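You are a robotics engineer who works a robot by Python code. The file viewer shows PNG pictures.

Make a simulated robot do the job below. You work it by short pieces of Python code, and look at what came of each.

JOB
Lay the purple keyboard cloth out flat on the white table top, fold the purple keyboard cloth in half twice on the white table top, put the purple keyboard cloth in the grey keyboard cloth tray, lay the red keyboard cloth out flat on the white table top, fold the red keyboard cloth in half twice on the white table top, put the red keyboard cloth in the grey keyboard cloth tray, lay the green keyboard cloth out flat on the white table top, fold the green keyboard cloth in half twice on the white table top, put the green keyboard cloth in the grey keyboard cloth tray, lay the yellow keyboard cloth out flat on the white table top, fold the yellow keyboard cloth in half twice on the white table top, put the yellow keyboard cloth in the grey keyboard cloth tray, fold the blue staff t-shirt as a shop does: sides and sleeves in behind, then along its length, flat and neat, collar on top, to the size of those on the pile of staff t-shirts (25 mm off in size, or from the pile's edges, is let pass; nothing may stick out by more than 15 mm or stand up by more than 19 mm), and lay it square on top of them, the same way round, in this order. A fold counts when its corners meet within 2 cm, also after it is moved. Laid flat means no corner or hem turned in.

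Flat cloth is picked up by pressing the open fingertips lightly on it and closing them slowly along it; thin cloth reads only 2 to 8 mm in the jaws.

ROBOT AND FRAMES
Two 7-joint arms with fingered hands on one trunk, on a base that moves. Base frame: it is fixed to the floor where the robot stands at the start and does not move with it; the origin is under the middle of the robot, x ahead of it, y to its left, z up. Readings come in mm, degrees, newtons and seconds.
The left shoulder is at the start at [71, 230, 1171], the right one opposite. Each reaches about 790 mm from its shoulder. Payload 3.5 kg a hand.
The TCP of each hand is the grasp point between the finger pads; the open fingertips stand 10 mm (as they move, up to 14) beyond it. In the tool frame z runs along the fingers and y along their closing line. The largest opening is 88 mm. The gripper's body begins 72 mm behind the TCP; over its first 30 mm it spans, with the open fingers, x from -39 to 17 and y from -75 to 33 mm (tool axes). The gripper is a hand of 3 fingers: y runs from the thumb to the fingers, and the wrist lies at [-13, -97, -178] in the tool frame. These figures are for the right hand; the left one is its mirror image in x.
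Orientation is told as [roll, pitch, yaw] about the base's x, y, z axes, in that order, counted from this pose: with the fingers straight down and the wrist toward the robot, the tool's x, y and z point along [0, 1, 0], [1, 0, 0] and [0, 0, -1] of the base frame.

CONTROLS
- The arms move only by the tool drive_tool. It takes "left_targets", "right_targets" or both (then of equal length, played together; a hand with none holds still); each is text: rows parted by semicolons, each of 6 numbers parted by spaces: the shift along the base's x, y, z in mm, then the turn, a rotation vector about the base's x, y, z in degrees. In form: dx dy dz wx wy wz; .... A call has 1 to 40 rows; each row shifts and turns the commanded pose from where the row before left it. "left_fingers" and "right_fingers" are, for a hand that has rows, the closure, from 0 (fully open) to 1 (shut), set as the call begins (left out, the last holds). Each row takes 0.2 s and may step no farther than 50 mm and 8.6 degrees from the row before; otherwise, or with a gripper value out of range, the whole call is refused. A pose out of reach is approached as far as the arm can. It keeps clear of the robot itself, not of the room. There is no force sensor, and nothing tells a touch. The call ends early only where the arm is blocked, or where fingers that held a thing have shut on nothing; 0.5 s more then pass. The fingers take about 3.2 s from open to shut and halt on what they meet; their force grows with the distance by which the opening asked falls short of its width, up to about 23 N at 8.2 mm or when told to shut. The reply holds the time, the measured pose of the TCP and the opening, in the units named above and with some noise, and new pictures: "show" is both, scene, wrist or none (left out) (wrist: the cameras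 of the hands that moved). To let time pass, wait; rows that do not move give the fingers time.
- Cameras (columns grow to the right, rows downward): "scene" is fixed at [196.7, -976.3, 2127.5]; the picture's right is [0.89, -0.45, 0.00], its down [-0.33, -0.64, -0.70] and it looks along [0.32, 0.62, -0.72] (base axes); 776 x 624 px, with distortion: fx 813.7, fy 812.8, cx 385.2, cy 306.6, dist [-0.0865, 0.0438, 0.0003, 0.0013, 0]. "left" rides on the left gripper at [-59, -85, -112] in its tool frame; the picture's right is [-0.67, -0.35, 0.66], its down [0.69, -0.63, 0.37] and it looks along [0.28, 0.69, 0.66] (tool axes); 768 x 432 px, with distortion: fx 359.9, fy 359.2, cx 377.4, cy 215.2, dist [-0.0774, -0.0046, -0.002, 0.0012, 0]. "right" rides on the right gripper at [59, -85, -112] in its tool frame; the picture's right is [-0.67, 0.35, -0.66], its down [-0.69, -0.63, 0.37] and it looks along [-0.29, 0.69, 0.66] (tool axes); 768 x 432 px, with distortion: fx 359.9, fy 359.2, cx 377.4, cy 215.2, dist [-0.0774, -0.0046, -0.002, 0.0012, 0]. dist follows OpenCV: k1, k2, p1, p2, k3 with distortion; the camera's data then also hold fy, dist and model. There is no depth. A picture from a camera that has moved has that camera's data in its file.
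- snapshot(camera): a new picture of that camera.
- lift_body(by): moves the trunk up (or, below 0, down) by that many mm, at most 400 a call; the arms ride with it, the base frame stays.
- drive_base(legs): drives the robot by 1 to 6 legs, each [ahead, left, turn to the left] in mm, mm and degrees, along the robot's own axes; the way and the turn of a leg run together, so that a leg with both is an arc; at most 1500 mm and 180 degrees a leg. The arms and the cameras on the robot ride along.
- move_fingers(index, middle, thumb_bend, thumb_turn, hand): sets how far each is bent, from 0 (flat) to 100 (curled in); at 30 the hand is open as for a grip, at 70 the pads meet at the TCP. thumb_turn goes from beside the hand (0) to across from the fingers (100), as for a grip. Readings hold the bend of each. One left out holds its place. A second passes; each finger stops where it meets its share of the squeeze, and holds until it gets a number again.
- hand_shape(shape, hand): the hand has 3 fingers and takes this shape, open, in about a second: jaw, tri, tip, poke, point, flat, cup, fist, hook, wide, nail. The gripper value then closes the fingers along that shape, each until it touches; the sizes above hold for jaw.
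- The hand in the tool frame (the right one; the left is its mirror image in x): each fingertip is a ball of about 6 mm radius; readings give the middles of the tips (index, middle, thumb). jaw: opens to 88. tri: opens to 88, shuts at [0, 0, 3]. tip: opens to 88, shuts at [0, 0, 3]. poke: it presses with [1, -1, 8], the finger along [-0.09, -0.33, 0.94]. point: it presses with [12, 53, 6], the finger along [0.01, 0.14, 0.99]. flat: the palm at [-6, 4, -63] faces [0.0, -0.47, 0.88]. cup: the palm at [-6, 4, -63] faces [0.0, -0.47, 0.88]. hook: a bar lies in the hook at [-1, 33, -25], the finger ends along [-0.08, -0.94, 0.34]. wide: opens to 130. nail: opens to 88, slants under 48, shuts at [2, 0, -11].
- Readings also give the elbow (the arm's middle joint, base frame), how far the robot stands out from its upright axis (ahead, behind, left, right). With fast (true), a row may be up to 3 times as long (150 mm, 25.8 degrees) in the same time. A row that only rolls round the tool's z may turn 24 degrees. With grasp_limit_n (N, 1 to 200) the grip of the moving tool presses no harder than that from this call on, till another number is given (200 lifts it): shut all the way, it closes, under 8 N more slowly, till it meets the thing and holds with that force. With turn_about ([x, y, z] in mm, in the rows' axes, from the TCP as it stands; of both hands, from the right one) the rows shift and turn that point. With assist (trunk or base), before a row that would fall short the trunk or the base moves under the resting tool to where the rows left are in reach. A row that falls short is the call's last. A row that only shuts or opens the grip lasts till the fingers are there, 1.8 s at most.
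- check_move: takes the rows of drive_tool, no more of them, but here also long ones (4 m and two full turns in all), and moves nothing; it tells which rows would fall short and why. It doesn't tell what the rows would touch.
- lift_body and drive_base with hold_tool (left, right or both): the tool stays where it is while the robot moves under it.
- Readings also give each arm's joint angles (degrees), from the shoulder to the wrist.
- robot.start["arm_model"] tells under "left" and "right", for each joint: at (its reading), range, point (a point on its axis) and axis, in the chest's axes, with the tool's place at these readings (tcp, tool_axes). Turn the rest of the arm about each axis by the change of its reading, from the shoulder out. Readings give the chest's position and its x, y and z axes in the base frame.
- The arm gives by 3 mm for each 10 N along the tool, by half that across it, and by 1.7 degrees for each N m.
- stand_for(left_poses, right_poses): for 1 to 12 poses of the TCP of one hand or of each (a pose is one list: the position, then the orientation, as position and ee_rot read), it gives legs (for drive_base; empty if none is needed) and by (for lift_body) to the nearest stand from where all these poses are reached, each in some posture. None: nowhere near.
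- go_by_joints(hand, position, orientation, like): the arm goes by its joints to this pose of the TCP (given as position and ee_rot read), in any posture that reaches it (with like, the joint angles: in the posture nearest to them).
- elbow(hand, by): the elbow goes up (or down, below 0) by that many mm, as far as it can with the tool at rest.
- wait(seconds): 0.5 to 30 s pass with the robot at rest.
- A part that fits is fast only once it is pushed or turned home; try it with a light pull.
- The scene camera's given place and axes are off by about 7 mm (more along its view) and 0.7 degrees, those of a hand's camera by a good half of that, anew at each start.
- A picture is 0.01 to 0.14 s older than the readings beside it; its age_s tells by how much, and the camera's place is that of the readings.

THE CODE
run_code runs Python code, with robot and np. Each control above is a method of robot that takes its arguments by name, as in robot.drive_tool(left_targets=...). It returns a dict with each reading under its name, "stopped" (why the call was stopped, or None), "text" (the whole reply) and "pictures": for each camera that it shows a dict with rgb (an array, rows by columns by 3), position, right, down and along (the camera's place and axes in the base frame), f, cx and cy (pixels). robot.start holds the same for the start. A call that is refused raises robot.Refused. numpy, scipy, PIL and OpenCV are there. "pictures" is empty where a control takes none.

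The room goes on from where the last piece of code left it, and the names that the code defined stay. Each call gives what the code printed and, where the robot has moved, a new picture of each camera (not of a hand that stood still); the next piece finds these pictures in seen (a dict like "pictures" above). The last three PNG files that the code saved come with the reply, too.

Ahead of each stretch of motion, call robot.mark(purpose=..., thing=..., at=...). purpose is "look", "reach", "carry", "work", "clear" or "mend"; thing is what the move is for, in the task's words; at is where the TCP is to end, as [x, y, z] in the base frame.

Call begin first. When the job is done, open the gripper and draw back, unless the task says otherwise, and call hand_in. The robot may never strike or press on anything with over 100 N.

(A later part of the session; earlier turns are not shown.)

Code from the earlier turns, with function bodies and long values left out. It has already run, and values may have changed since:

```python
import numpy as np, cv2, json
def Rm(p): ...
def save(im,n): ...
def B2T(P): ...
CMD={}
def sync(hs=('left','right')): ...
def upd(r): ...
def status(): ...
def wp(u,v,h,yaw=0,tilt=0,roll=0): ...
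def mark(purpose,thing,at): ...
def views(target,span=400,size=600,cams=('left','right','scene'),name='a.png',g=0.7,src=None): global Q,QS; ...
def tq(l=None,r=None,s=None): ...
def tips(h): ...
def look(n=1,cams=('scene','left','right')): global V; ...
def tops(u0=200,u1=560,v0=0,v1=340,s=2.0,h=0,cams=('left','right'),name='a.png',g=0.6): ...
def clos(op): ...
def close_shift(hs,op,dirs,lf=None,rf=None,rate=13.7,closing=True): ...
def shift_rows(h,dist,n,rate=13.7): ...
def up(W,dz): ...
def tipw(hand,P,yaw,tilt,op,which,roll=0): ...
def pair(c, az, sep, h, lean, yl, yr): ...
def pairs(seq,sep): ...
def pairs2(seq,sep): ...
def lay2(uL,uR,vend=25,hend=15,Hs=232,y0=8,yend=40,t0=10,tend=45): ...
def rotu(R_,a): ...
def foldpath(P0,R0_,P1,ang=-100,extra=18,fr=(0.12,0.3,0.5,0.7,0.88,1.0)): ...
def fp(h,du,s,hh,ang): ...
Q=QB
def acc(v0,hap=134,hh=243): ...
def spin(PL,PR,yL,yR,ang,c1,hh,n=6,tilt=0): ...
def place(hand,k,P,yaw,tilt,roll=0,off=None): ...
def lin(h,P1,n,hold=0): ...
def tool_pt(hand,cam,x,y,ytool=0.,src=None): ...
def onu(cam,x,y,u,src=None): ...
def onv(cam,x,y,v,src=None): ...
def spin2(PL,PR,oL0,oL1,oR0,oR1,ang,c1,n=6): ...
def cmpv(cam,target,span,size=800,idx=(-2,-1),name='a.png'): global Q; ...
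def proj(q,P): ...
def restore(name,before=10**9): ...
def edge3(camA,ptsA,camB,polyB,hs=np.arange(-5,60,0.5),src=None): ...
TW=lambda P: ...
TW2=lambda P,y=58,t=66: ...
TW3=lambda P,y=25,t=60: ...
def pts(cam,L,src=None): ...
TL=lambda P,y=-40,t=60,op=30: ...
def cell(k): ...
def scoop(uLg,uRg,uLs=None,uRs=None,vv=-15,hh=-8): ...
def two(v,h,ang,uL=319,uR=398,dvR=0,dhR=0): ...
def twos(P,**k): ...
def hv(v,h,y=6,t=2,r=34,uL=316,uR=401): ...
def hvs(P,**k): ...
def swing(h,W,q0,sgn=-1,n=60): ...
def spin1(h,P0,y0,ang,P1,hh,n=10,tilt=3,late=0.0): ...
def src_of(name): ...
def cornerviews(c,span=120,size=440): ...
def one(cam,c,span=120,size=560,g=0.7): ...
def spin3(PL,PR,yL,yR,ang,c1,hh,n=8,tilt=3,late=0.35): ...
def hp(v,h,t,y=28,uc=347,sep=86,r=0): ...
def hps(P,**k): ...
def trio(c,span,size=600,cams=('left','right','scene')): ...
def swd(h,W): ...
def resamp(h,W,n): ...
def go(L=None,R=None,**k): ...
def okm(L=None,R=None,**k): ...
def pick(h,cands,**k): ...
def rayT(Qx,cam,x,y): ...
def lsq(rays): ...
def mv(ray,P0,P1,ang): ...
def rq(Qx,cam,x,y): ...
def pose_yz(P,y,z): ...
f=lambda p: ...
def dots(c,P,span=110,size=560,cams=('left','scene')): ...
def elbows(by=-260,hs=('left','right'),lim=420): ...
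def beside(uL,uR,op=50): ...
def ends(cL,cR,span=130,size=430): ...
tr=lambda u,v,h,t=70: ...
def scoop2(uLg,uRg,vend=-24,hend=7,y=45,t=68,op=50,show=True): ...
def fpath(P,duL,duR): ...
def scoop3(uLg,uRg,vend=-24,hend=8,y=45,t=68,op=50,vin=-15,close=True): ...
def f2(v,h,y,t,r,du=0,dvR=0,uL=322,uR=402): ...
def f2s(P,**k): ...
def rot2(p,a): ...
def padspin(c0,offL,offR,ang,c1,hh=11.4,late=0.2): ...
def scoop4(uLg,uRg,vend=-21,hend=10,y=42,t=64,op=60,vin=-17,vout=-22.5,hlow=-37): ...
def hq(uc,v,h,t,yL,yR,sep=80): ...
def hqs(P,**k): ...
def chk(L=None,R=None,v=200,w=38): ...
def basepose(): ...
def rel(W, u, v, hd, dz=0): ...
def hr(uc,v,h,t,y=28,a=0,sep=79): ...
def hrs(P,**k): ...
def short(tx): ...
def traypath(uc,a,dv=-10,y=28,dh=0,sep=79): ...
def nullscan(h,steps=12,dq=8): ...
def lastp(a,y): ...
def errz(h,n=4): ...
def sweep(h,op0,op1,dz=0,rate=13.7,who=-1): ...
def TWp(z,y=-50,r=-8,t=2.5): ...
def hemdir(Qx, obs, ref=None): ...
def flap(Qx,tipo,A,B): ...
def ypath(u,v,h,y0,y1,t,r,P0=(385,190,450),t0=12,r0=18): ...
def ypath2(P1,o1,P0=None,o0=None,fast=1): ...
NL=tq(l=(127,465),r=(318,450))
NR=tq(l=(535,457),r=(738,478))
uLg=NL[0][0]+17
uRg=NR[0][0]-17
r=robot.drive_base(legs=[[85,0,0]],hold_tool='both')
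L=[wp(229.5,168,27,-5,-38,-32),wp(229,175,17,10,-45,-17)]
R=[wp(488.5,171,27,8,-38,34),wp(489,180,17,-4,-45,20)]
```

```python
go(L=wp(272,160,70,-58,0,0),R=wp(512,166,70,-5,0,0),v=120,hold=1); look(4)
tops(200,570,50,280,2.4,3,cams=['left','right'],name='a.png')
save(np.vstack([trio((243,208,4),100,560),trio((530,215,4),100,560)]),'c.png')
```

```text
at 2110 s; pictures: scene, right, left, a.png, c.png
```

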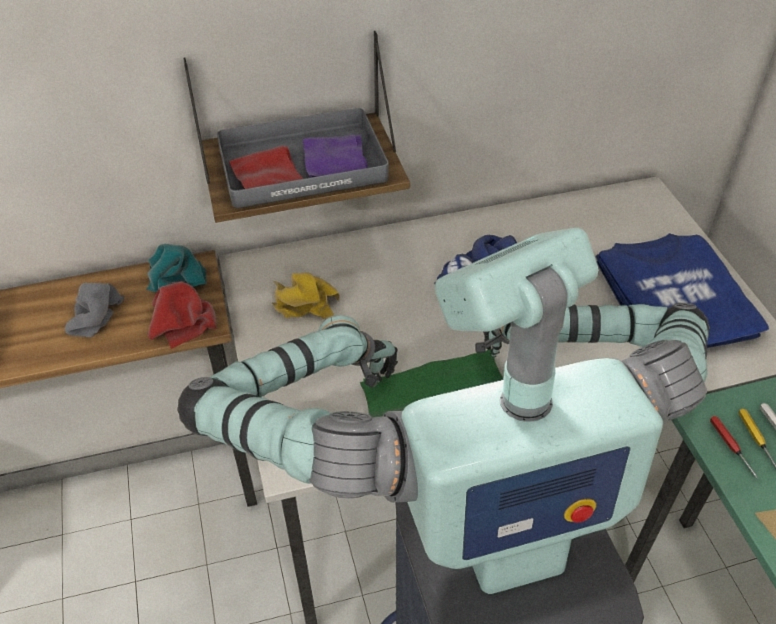

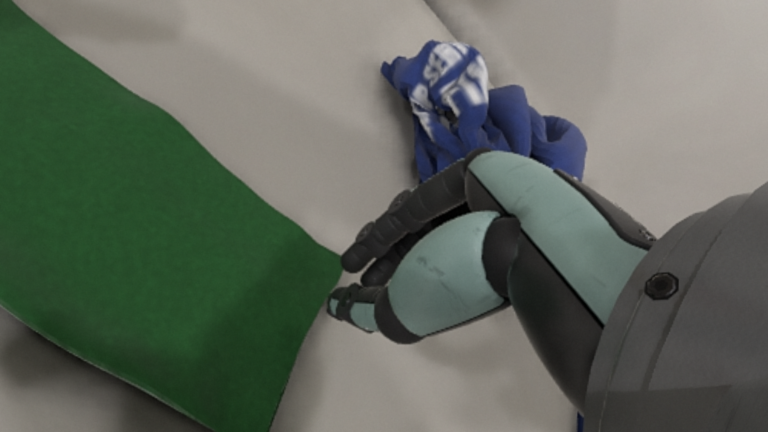

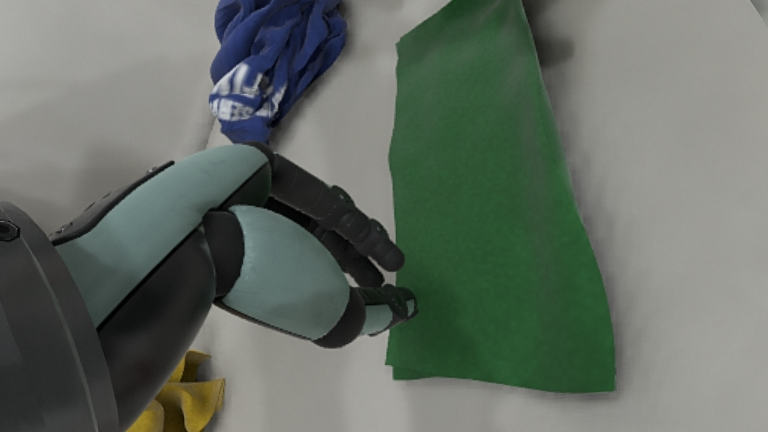

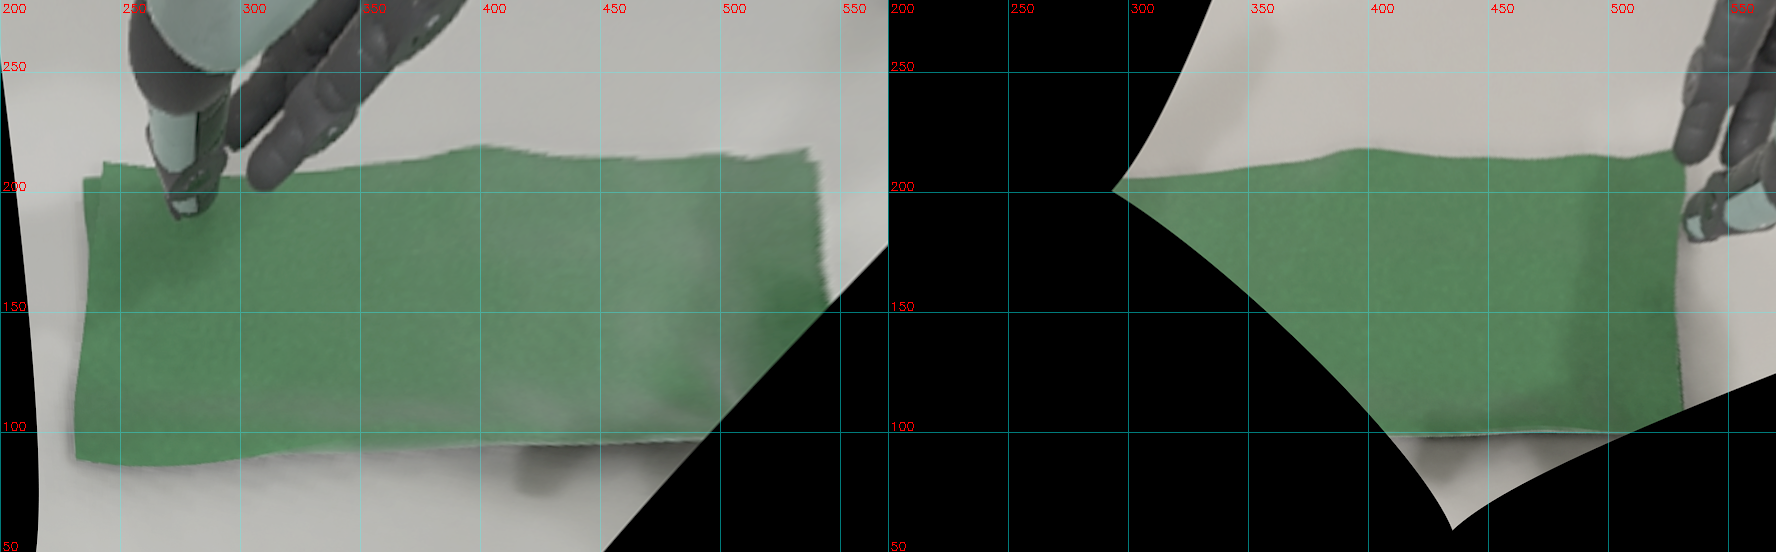

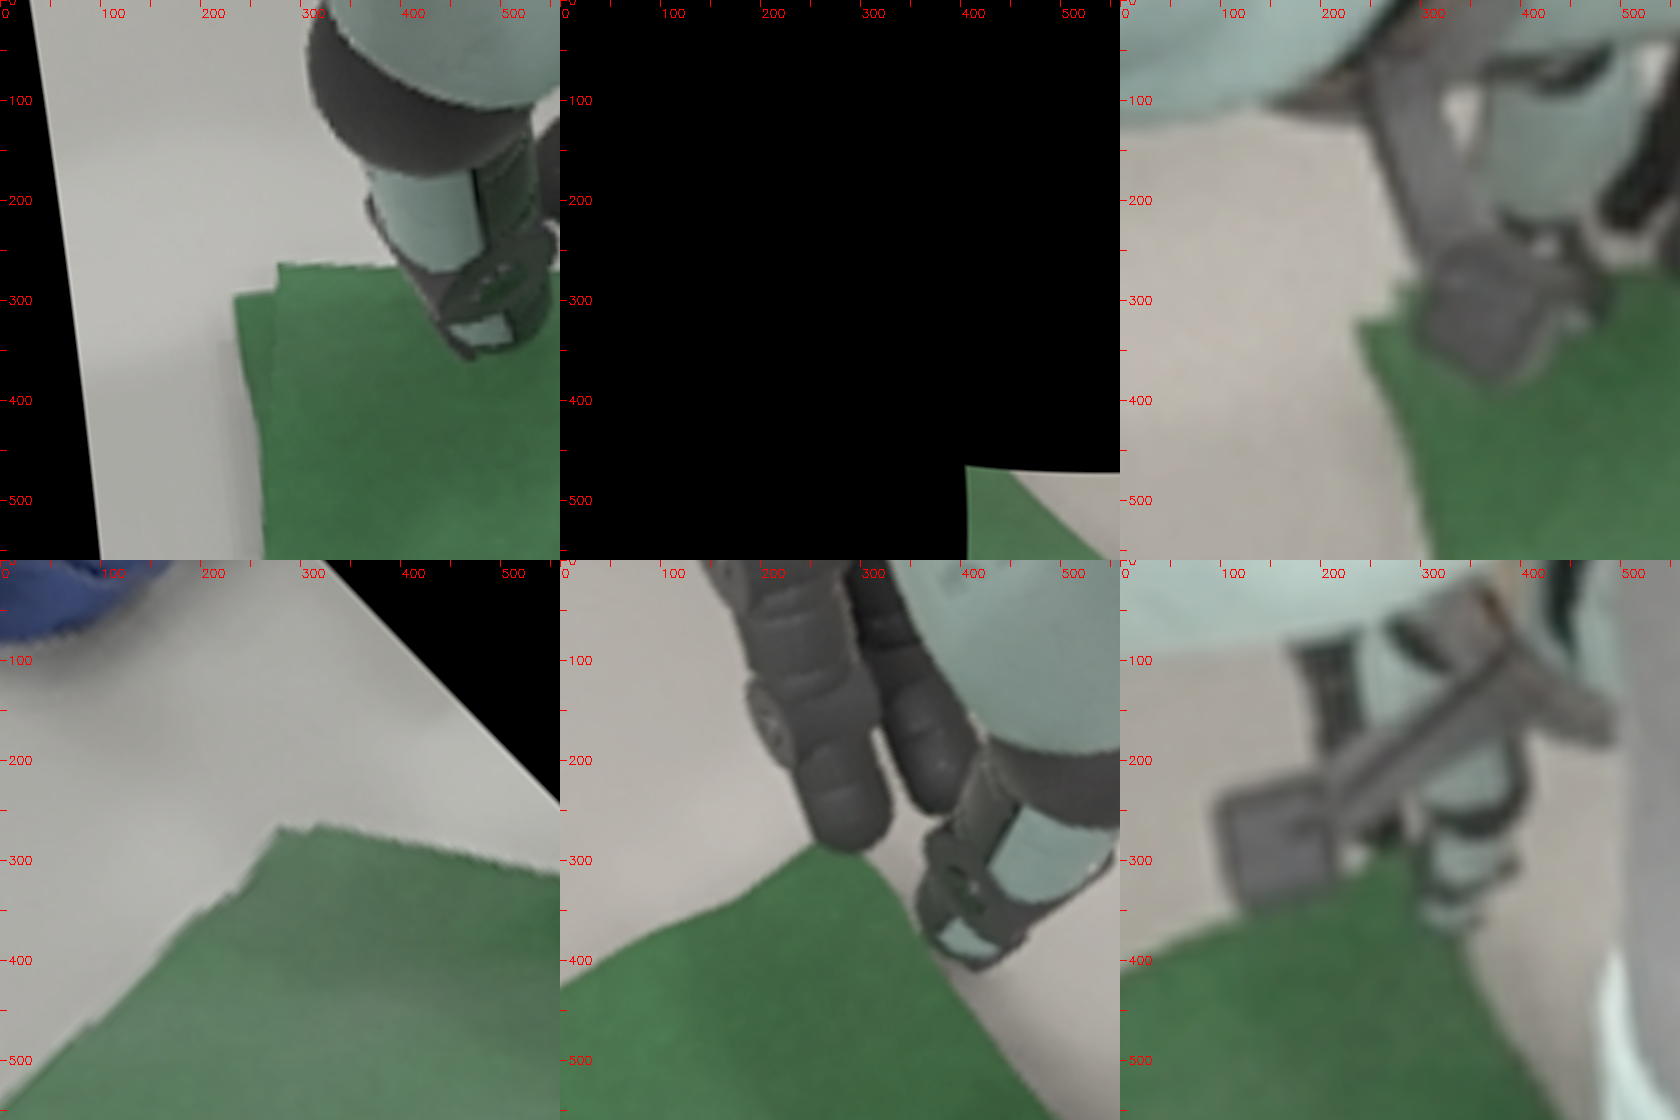

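```python
r=robot.drive_base(legs=[[-87,-3,0]],hold_tool='both'); upd(r); sync()
L,R=spin3((285,159),(484,166),-66,-28,88.2,(360,106.5),10.2,late=0.3)
mark('work','green keyboard cloth',R[-1])
ok=go(L=[up(L[0],20)]+L,R=[up(R[0],20)]+R,check=True)
if ok:
    go(L=[up(L[0],25),up(L[0],8),L[0]],R=[up(R[0],25),up(R[0],8),R[0]],v=110,hold=1); print(tips('left')[:,2],tips('right')[:,2])
    go(L=L[1:],R=R[1:],v=110,w=32)
    mark('reach','green keyboard cloth',(400,-24,8))
    go(L=[up(L[-1],12),wp(335,5,48,5,10,0)],R=[up(R[-1],12),wp(425,130,55,55,10,0)],lf=clos(58),rf=clos(58),v=150,w=42)
    elbows(by=-200,lim=235)
    go(L=[wp(300,-10,45,-20,32,0),wp(262,-22,36,-38,52,0),wp(256,-24,6,-40,60,0)],R=[wp(448,40,50,48,32,0),wp(462,-16,38,42,52,0),wp(464,-24,6,40,60,0)],v=170,w=42)
    look(3); status()
    views((360,-30,-5),200,850,cams=('left','right'),name='a.png')
    tops(230,490,-30,290,2.4,3,cams=['scene'],name='c.png')
```

```text
17 rows: every row is in reach
[8.8 9.7 9.6] [ 9.7 10.   8.8]
[(np.float64(131.0), array([  24.,   15.,  -58.,  117.,   18., -117.,  106.])), (np.float64(132.0), array([ 25.,  -1.,  -2.,  94.,  61., -92., -15.]))]
left T [255.  -23.2   5.9] ytr [-39.9  59.9  -0.1] open 59.7 err [-1.   0.8 -0.1] elbow [ -82.8 -219.6  214. ] q [ 28.  50. -91.  99. -85. -70. 164.]
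right T [463.2 -23.6   7.6] ytr [39.8 60.   0.2] open 58.9 err [-0.8  0.4  1.6] elbow [ 613.3 -436.8  122. ] q [ -19.    3.   -7.   97.  134.  -51. -109.]
t 2124.8 base [ 359.4 -375.1] 0.1 chest [ 360.3 -375.9  410.3] bow 5.5 [-266.0, 188.0] stopped None
at 2125 s; pictures: scene, right, left, a.png, c.png
```

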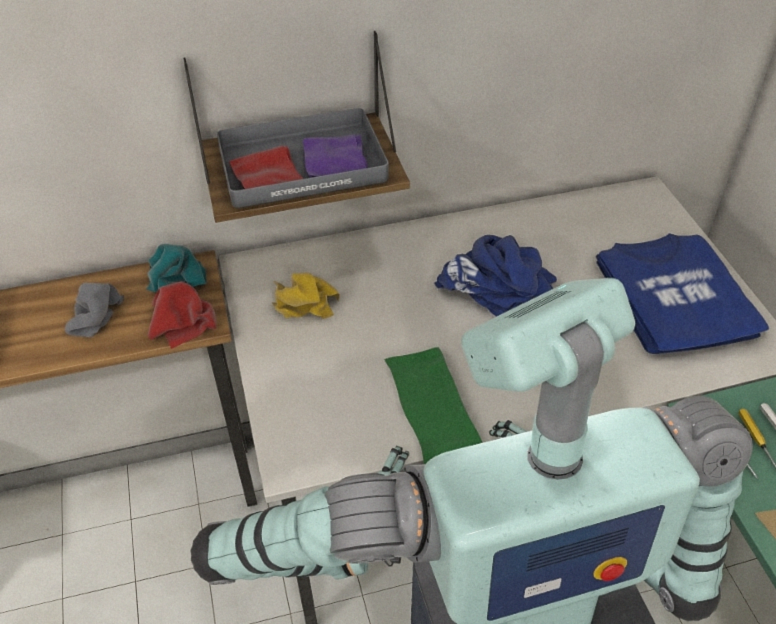

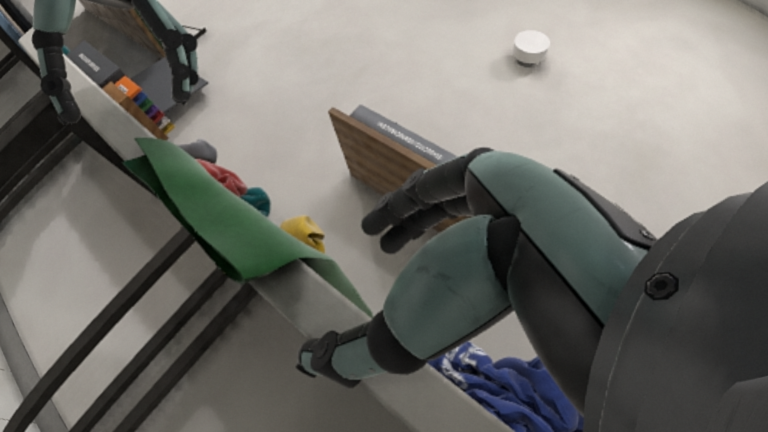

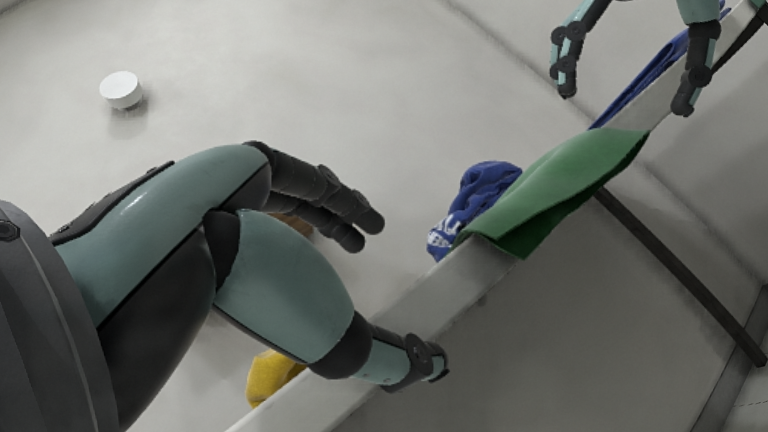

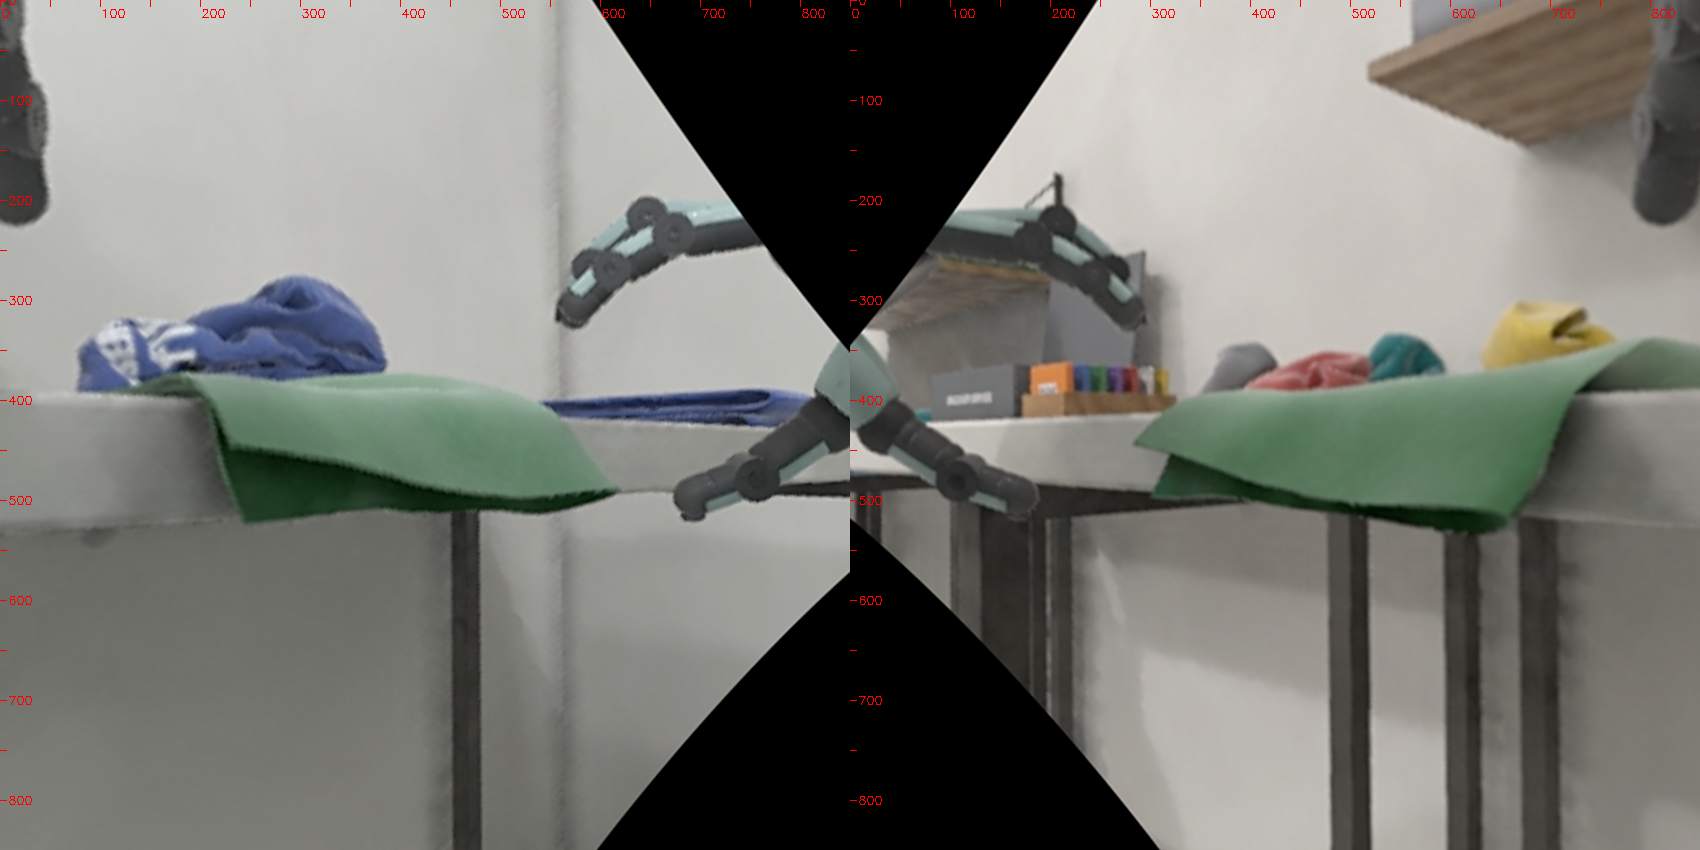

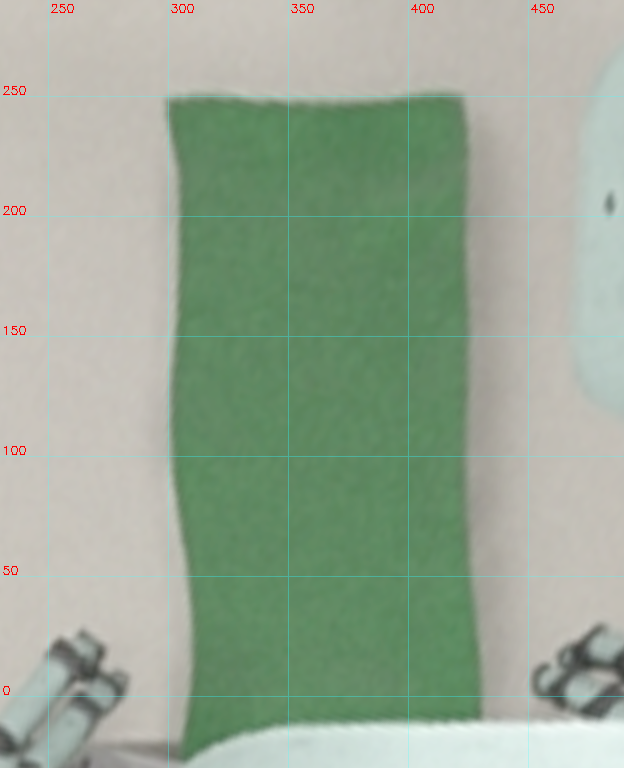

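```python
cb=tq(l=(245,520),r=(303,497)); ct=tq(l=(230,443),r=(284,443)); cr=tq(l=(615,490),r=(658,520)); print(cb,ct,cr)
uLg=max(cb[0][0],ct[0][0])+15; uRg=cr[0][0]-19; print(uLg,uRg)
sync(); best=None
for y,t in((42,64),(40,61),(36,60),(40,56),(32,56)):
    tl=lambda u,v,h: tipw('left',(u,v,h),-y,t,58,'thumb'); tr_=lambda u,v,h: tipw('right',(u,v,h),y,t,58,'thumb')
    if okm(L=[tl(280,-24,-38),tl(uLg-18,-17,-38.5),tl(uLg+1,-16,-38.5),tl(uLg,-24,-19),wp(uLg,-24,8,-y,t,0)],R=[tr_(450,-24,-38),tr_(uRg+18,-17,-38.5),tr_(uRg-1,-16,-38.5),tr_(uRg,-24,-19),wp(uRg,-24,8,y,t,0)],v=70): best=(y,t); break
print(best)
if best and 70<uRg-uLg<95:
    scoop3(uLg,uRg,y=best[0],t=best[1],op=58,vin=-16); status()
    tops(230,490,-30,290,2.4,3,cams=['scene'],name='c.png')
```

```text
(array([309.9, -29.4, -24.5]), [0.1, 0.1]) (array([304.6, -32.1,  -9.6]), [0.1, 0.1]) (array([428.1, -39.4, -22. ]), [0.0, 0.0])
324.9285201414067 409.11764098487015
(42, 64)
left T [325.7 -24.2   8.5] ytr [-41.8  64.1  -0. ] open 0.0 err [ 0.8 -0.2  0.5] elbow [ -37.8 -206.1  182. ] q [ 30.  40. -91.  94. -84. -71. 160.]
right T [409.4 -24.6   8.1] ytr [41.  64.1  0.8] open 0.0 err [ 0.3 -0.6  0.1] elbow [ 599.7 -425.4  118. ] q [ -17.    1.  -14.   93.  141.  -50. -120.]
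t 2131.0 base [ 359.4 -375.1] 0.1 chest [ 360.5 -376.   410.4] bow 5.5 [-266.0, 188.0] stopped None
at 2131 s; pictures: scene, right, left, a.png, c.png
```

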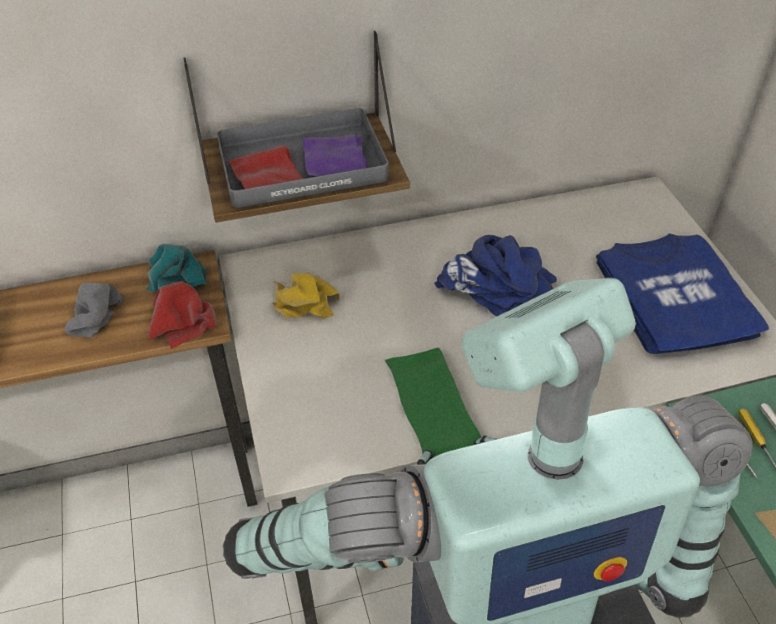

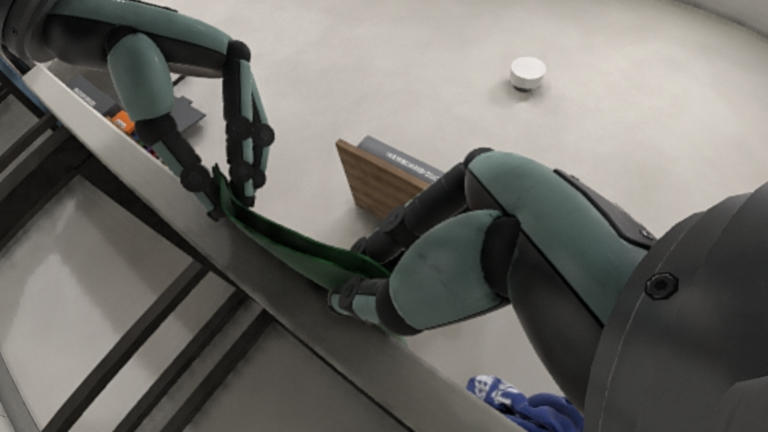

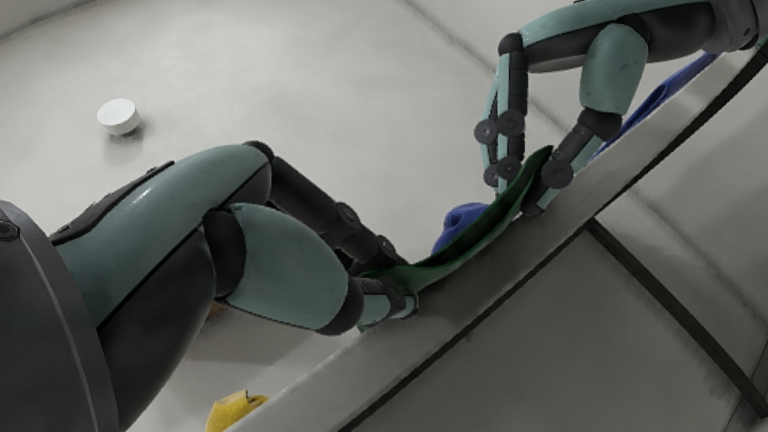

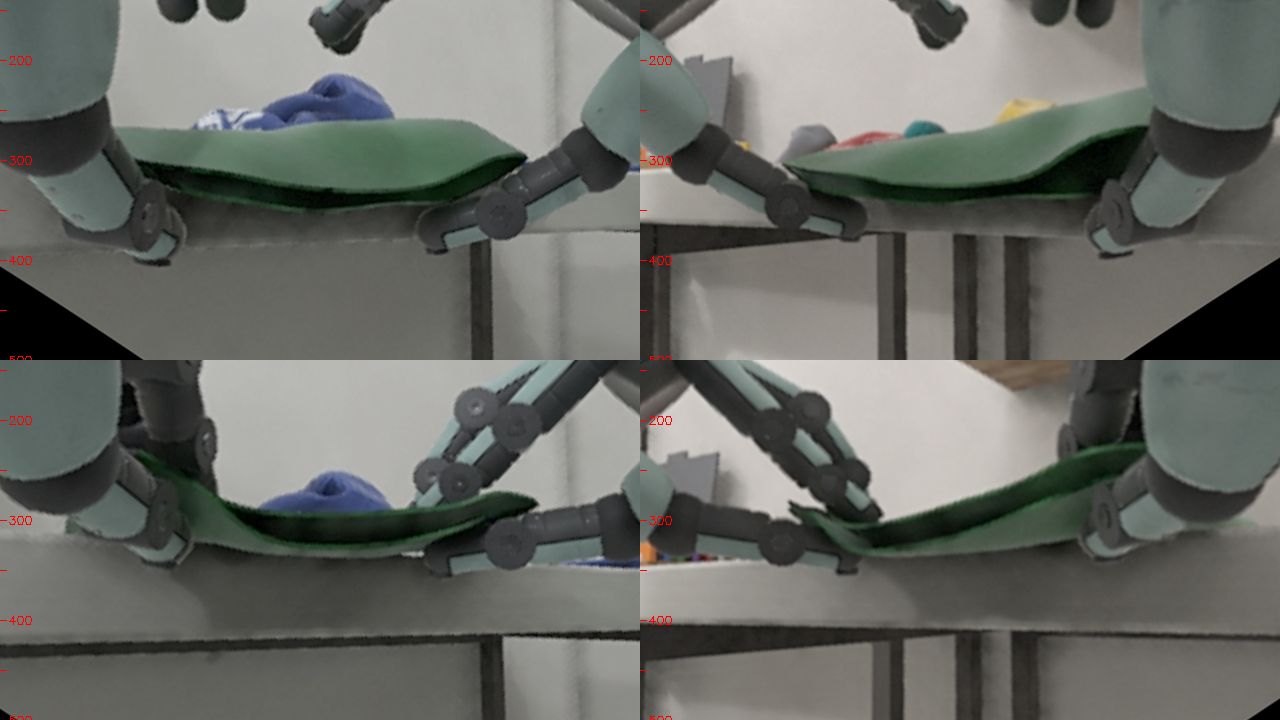

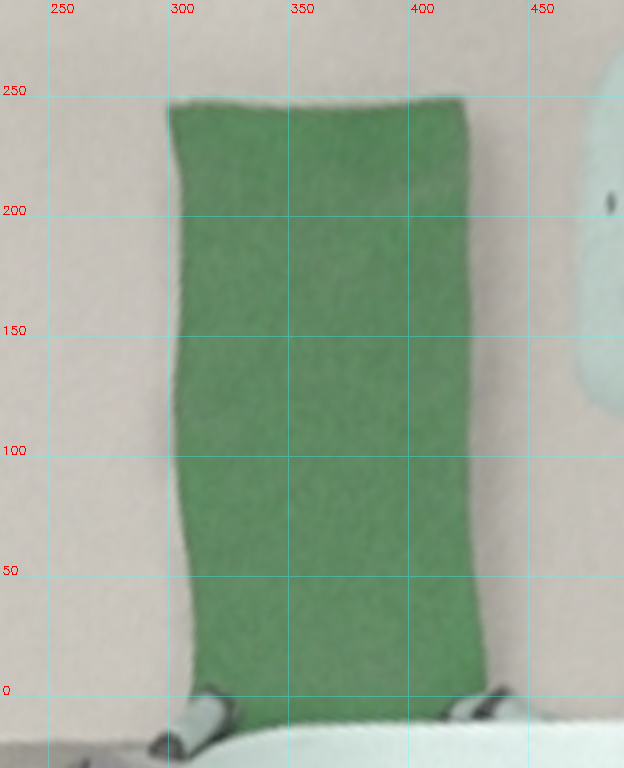

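```python
sync(); mark('work','green keyboard cloth',(404,228,21))
K=dict(uL=325,uR=409)
L,R=f2s([(-10,42,-36,54,6,0,0),(28,92,-22,32,20,-1,0),(70,128,-6,12,30,-2,1),(96,138,4,0,33,-3,1)],**K)
go(L=L,R=R,v=120,w=36)
r=robot.drive_base(legs=[[85,0,0]],hold_tool='both'); upd(r); sync(); status()
L,R=f2s([(141,110,8,-18,32,-4,1),(188,62,11,-35,31,-4,1),(208,38,12,-43,30,-4,1)],**K)
if go(L=L,R=R,check=True):
    go(L=L,R=R,v=100); look(4); status()
    tops(240,480,60,290,2.4,4,cams=['left','right','scene'],name='a.png')
    views((362,228,20),190,850,cams=('left','right'),name='b.png',g=0.55)
```

```text
left T [320.4  93.7 137.8] ytr [  3.7   0.1 -33.1] open 0.0 err [0. 0. 0.] elbow [-65.1 -20.8 317. ] q [ 59.  54. -77. 135.  37. -78. 142.]
right T [405.5  94.1 138.1] ytr [-3.7 -0.  33. ] open 0.0 err [0. 0. 0.] elbow [614.8  49.8 541. ] q [ 118.   32. -142.  134.  158.   68.   -5.]
t 2137.0 base [ 358.5 -290.6] 0.3 chest [ 360.1 -290.7  410.7] bow 5.6 [-267.0, 188.0] stopped None
7 rows: every row is in reach
left T [321.3 208.8  38. ] ytr [ 12.  -43.1 -30.1] open 0.0 err [0.3 0.8 0. ] elbow [ 20.3  29.8 314. ] q [ 68.  37. -78.  75. 106. -60.  93.]
right T [405.5 210.2  37.8] ytr [-12.  -43.1  30.2] open 0.0 err [ 0.5  1.2 -0.2] elbow [637.6  67.8 426. ] q [  96.   31. -128.   75.  157.  -27.   58.]
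t 2139.3 base [ 358.5 -290.7] 0.3 chest [ 360.5 -288.8  410.5] bow 5.7 [-267.0, 188.0] stopped None
at 2139 s; pictures: scene, right, left, a.png, b.png
```

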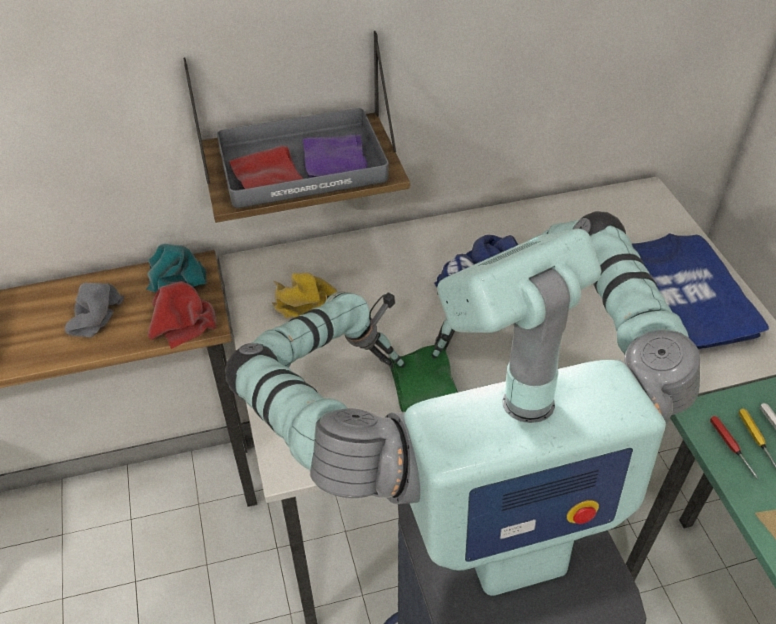

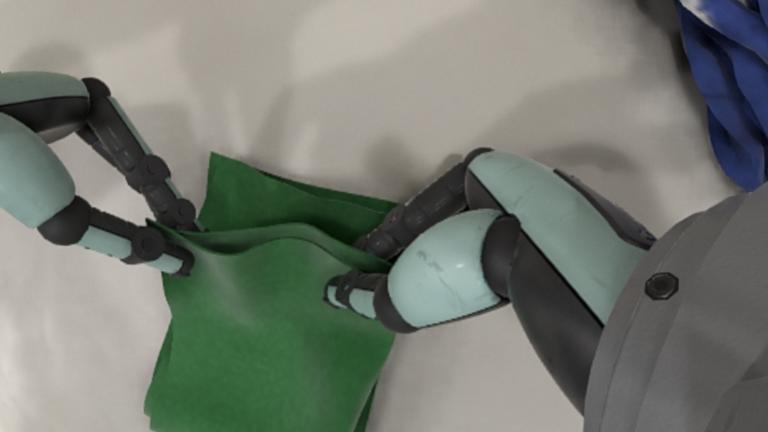

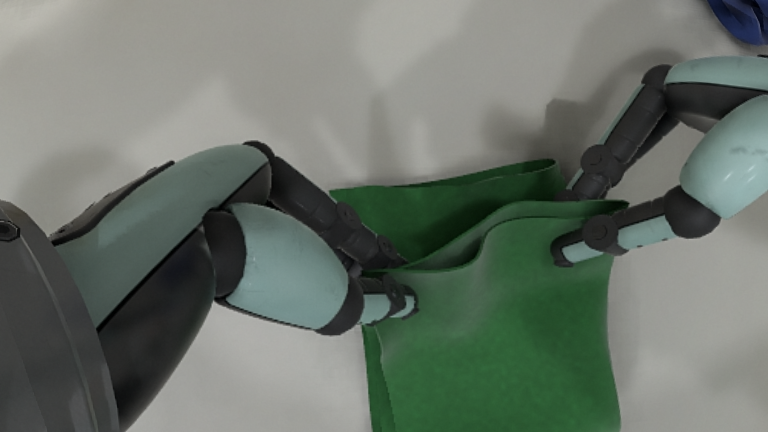

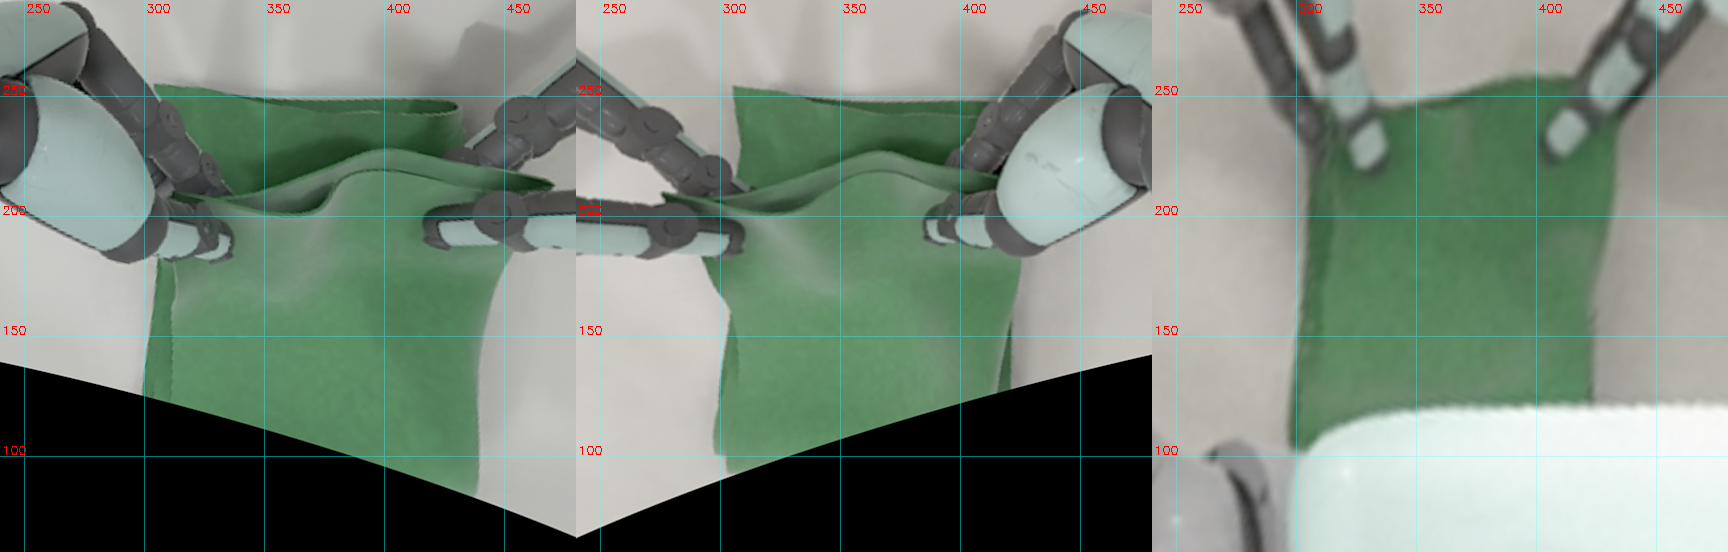

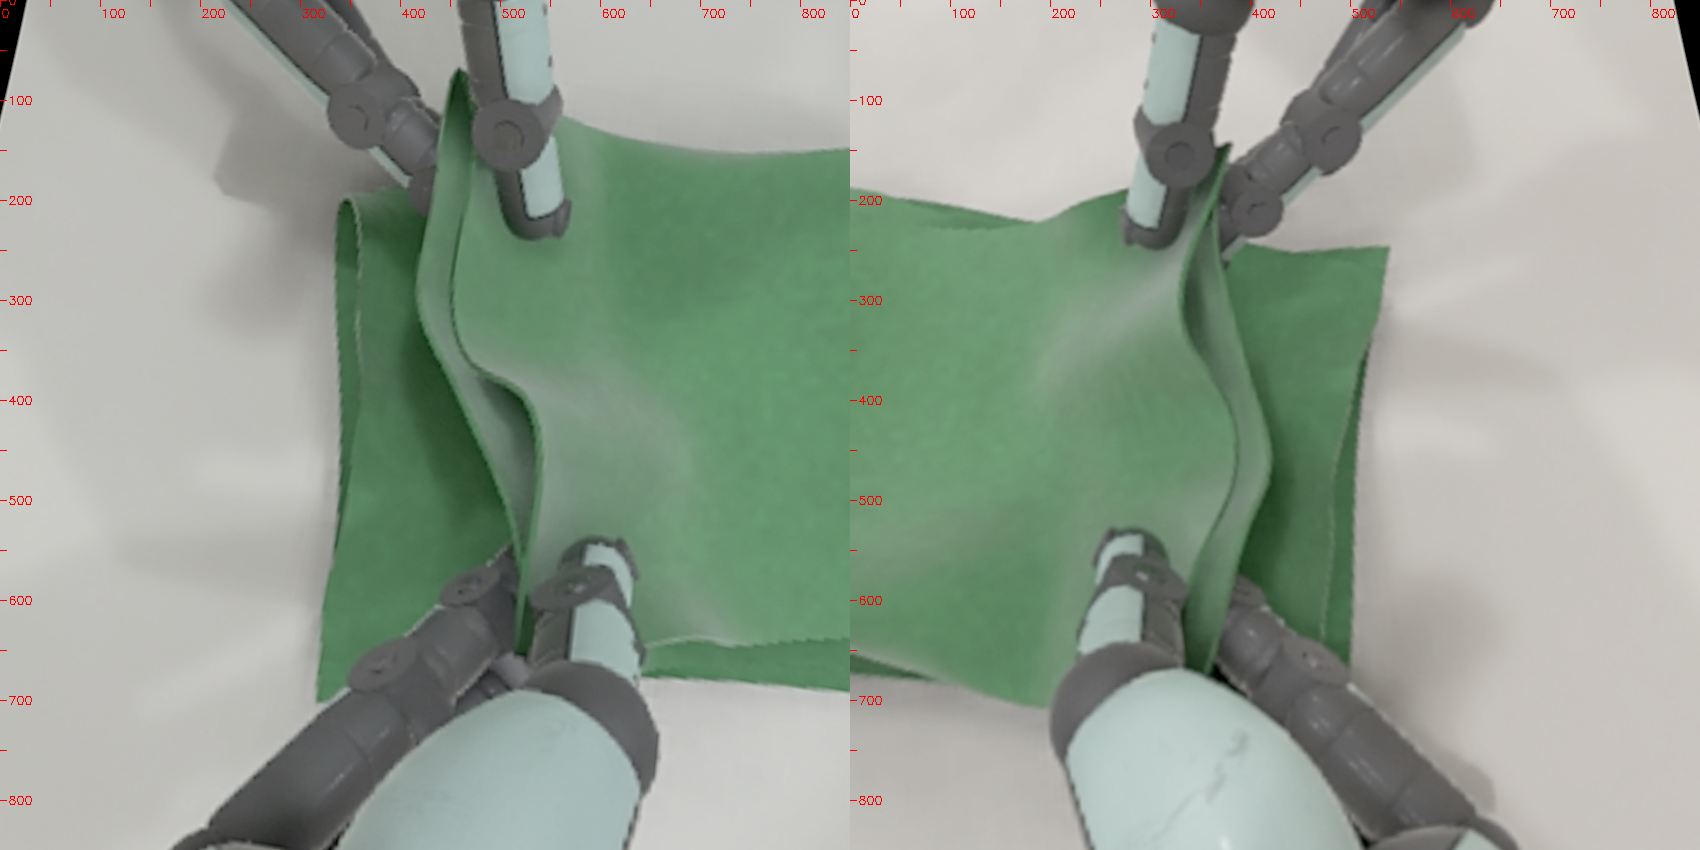

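```python
vL=232; vR=224
go(L=[wp(324,vL-4,28,12,-45,-30),wp(326,vL,21,12,-46,-30)],R=[wp(408,vR-4,29,-6,-45,30),wp(409.5,vR,23,-4,-46,30)],v=40,w=25)
look(2); tops(240,480,60,290,2.4,4,cams=['left','right','scene'],name='b.png'); print(tips('left'),tips('right'))
mark('clear','green keyboard cloth',(440,240,70))
for h in('left','right'): upd(robot.move_fingers(index=70,middle=70,thumb_bend=46,hand=h))
sync(); print(tips('left'),tips('right'))
go(L=[wp(310,vL+5,22,12,-45,-28),wp(290,vL+12,25,8,-43,-24),wp(281,vL+12,60,-5,-30,-15)],R=[wp(425,vR+5,23,-4,-45,28),wp(445,vR+12,26,-2,-43,24),wp(454,vR+10,62,8,-30,15)],v=60)
go(L=wp(295,240,70,-45,-8,0),R=wp(430,240,70,45,-8,0),lf=clos(10),rf=clos(10),w=45); look(4); status()
tops(240,480,60,290,3.4,4,cams=['left','right'],name='a.png')
views((305,250,6),100,700,cams=('left','right'),name='c.png')
```

```text
[[332.4 235.6  19.2]
 [321.2 227.6  14.2]
 [329.9 225.1  23.9]] [[404.4 227.4  19.7]
 [416.  220.3  16.8]
 [404.7 220.2  27.3]]
[[330.7 238.5  16.2]
 [321.2 228.1  13.9]
 [327.8 207.9  40.6]] [[404.  229.8  19.5]
 [416.4 223.1  13.8]
 [411.8 198.9  43.3]]
left T [295.6 239.8  70.1] ytr [-45.1  -7.7  -0.3] open 9.3 err [ 0.6 -0.2  0.1] elbow [  9.3  33.6 338. ] q [ 71.  40. -77.  86.  81. -56.  35.]
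right T [430.2 241.   69.7] ytr [45.2 -7.8 -0.3] open 10.4 err [ 0.2  1.  -0.3] elbow [677.1  59.7 433. ] q [  94.   40. -112.   86.   87.  -29.   39.]
t 2148.0 base [ 358.5 -290.7] 0.3 chest [ 360.6 -289.   410.7] bow 5.6 [-267.0, 188.0] stopped None
at 2148 s; pictures: scene, right, left, b.png, a.png, c.png
```

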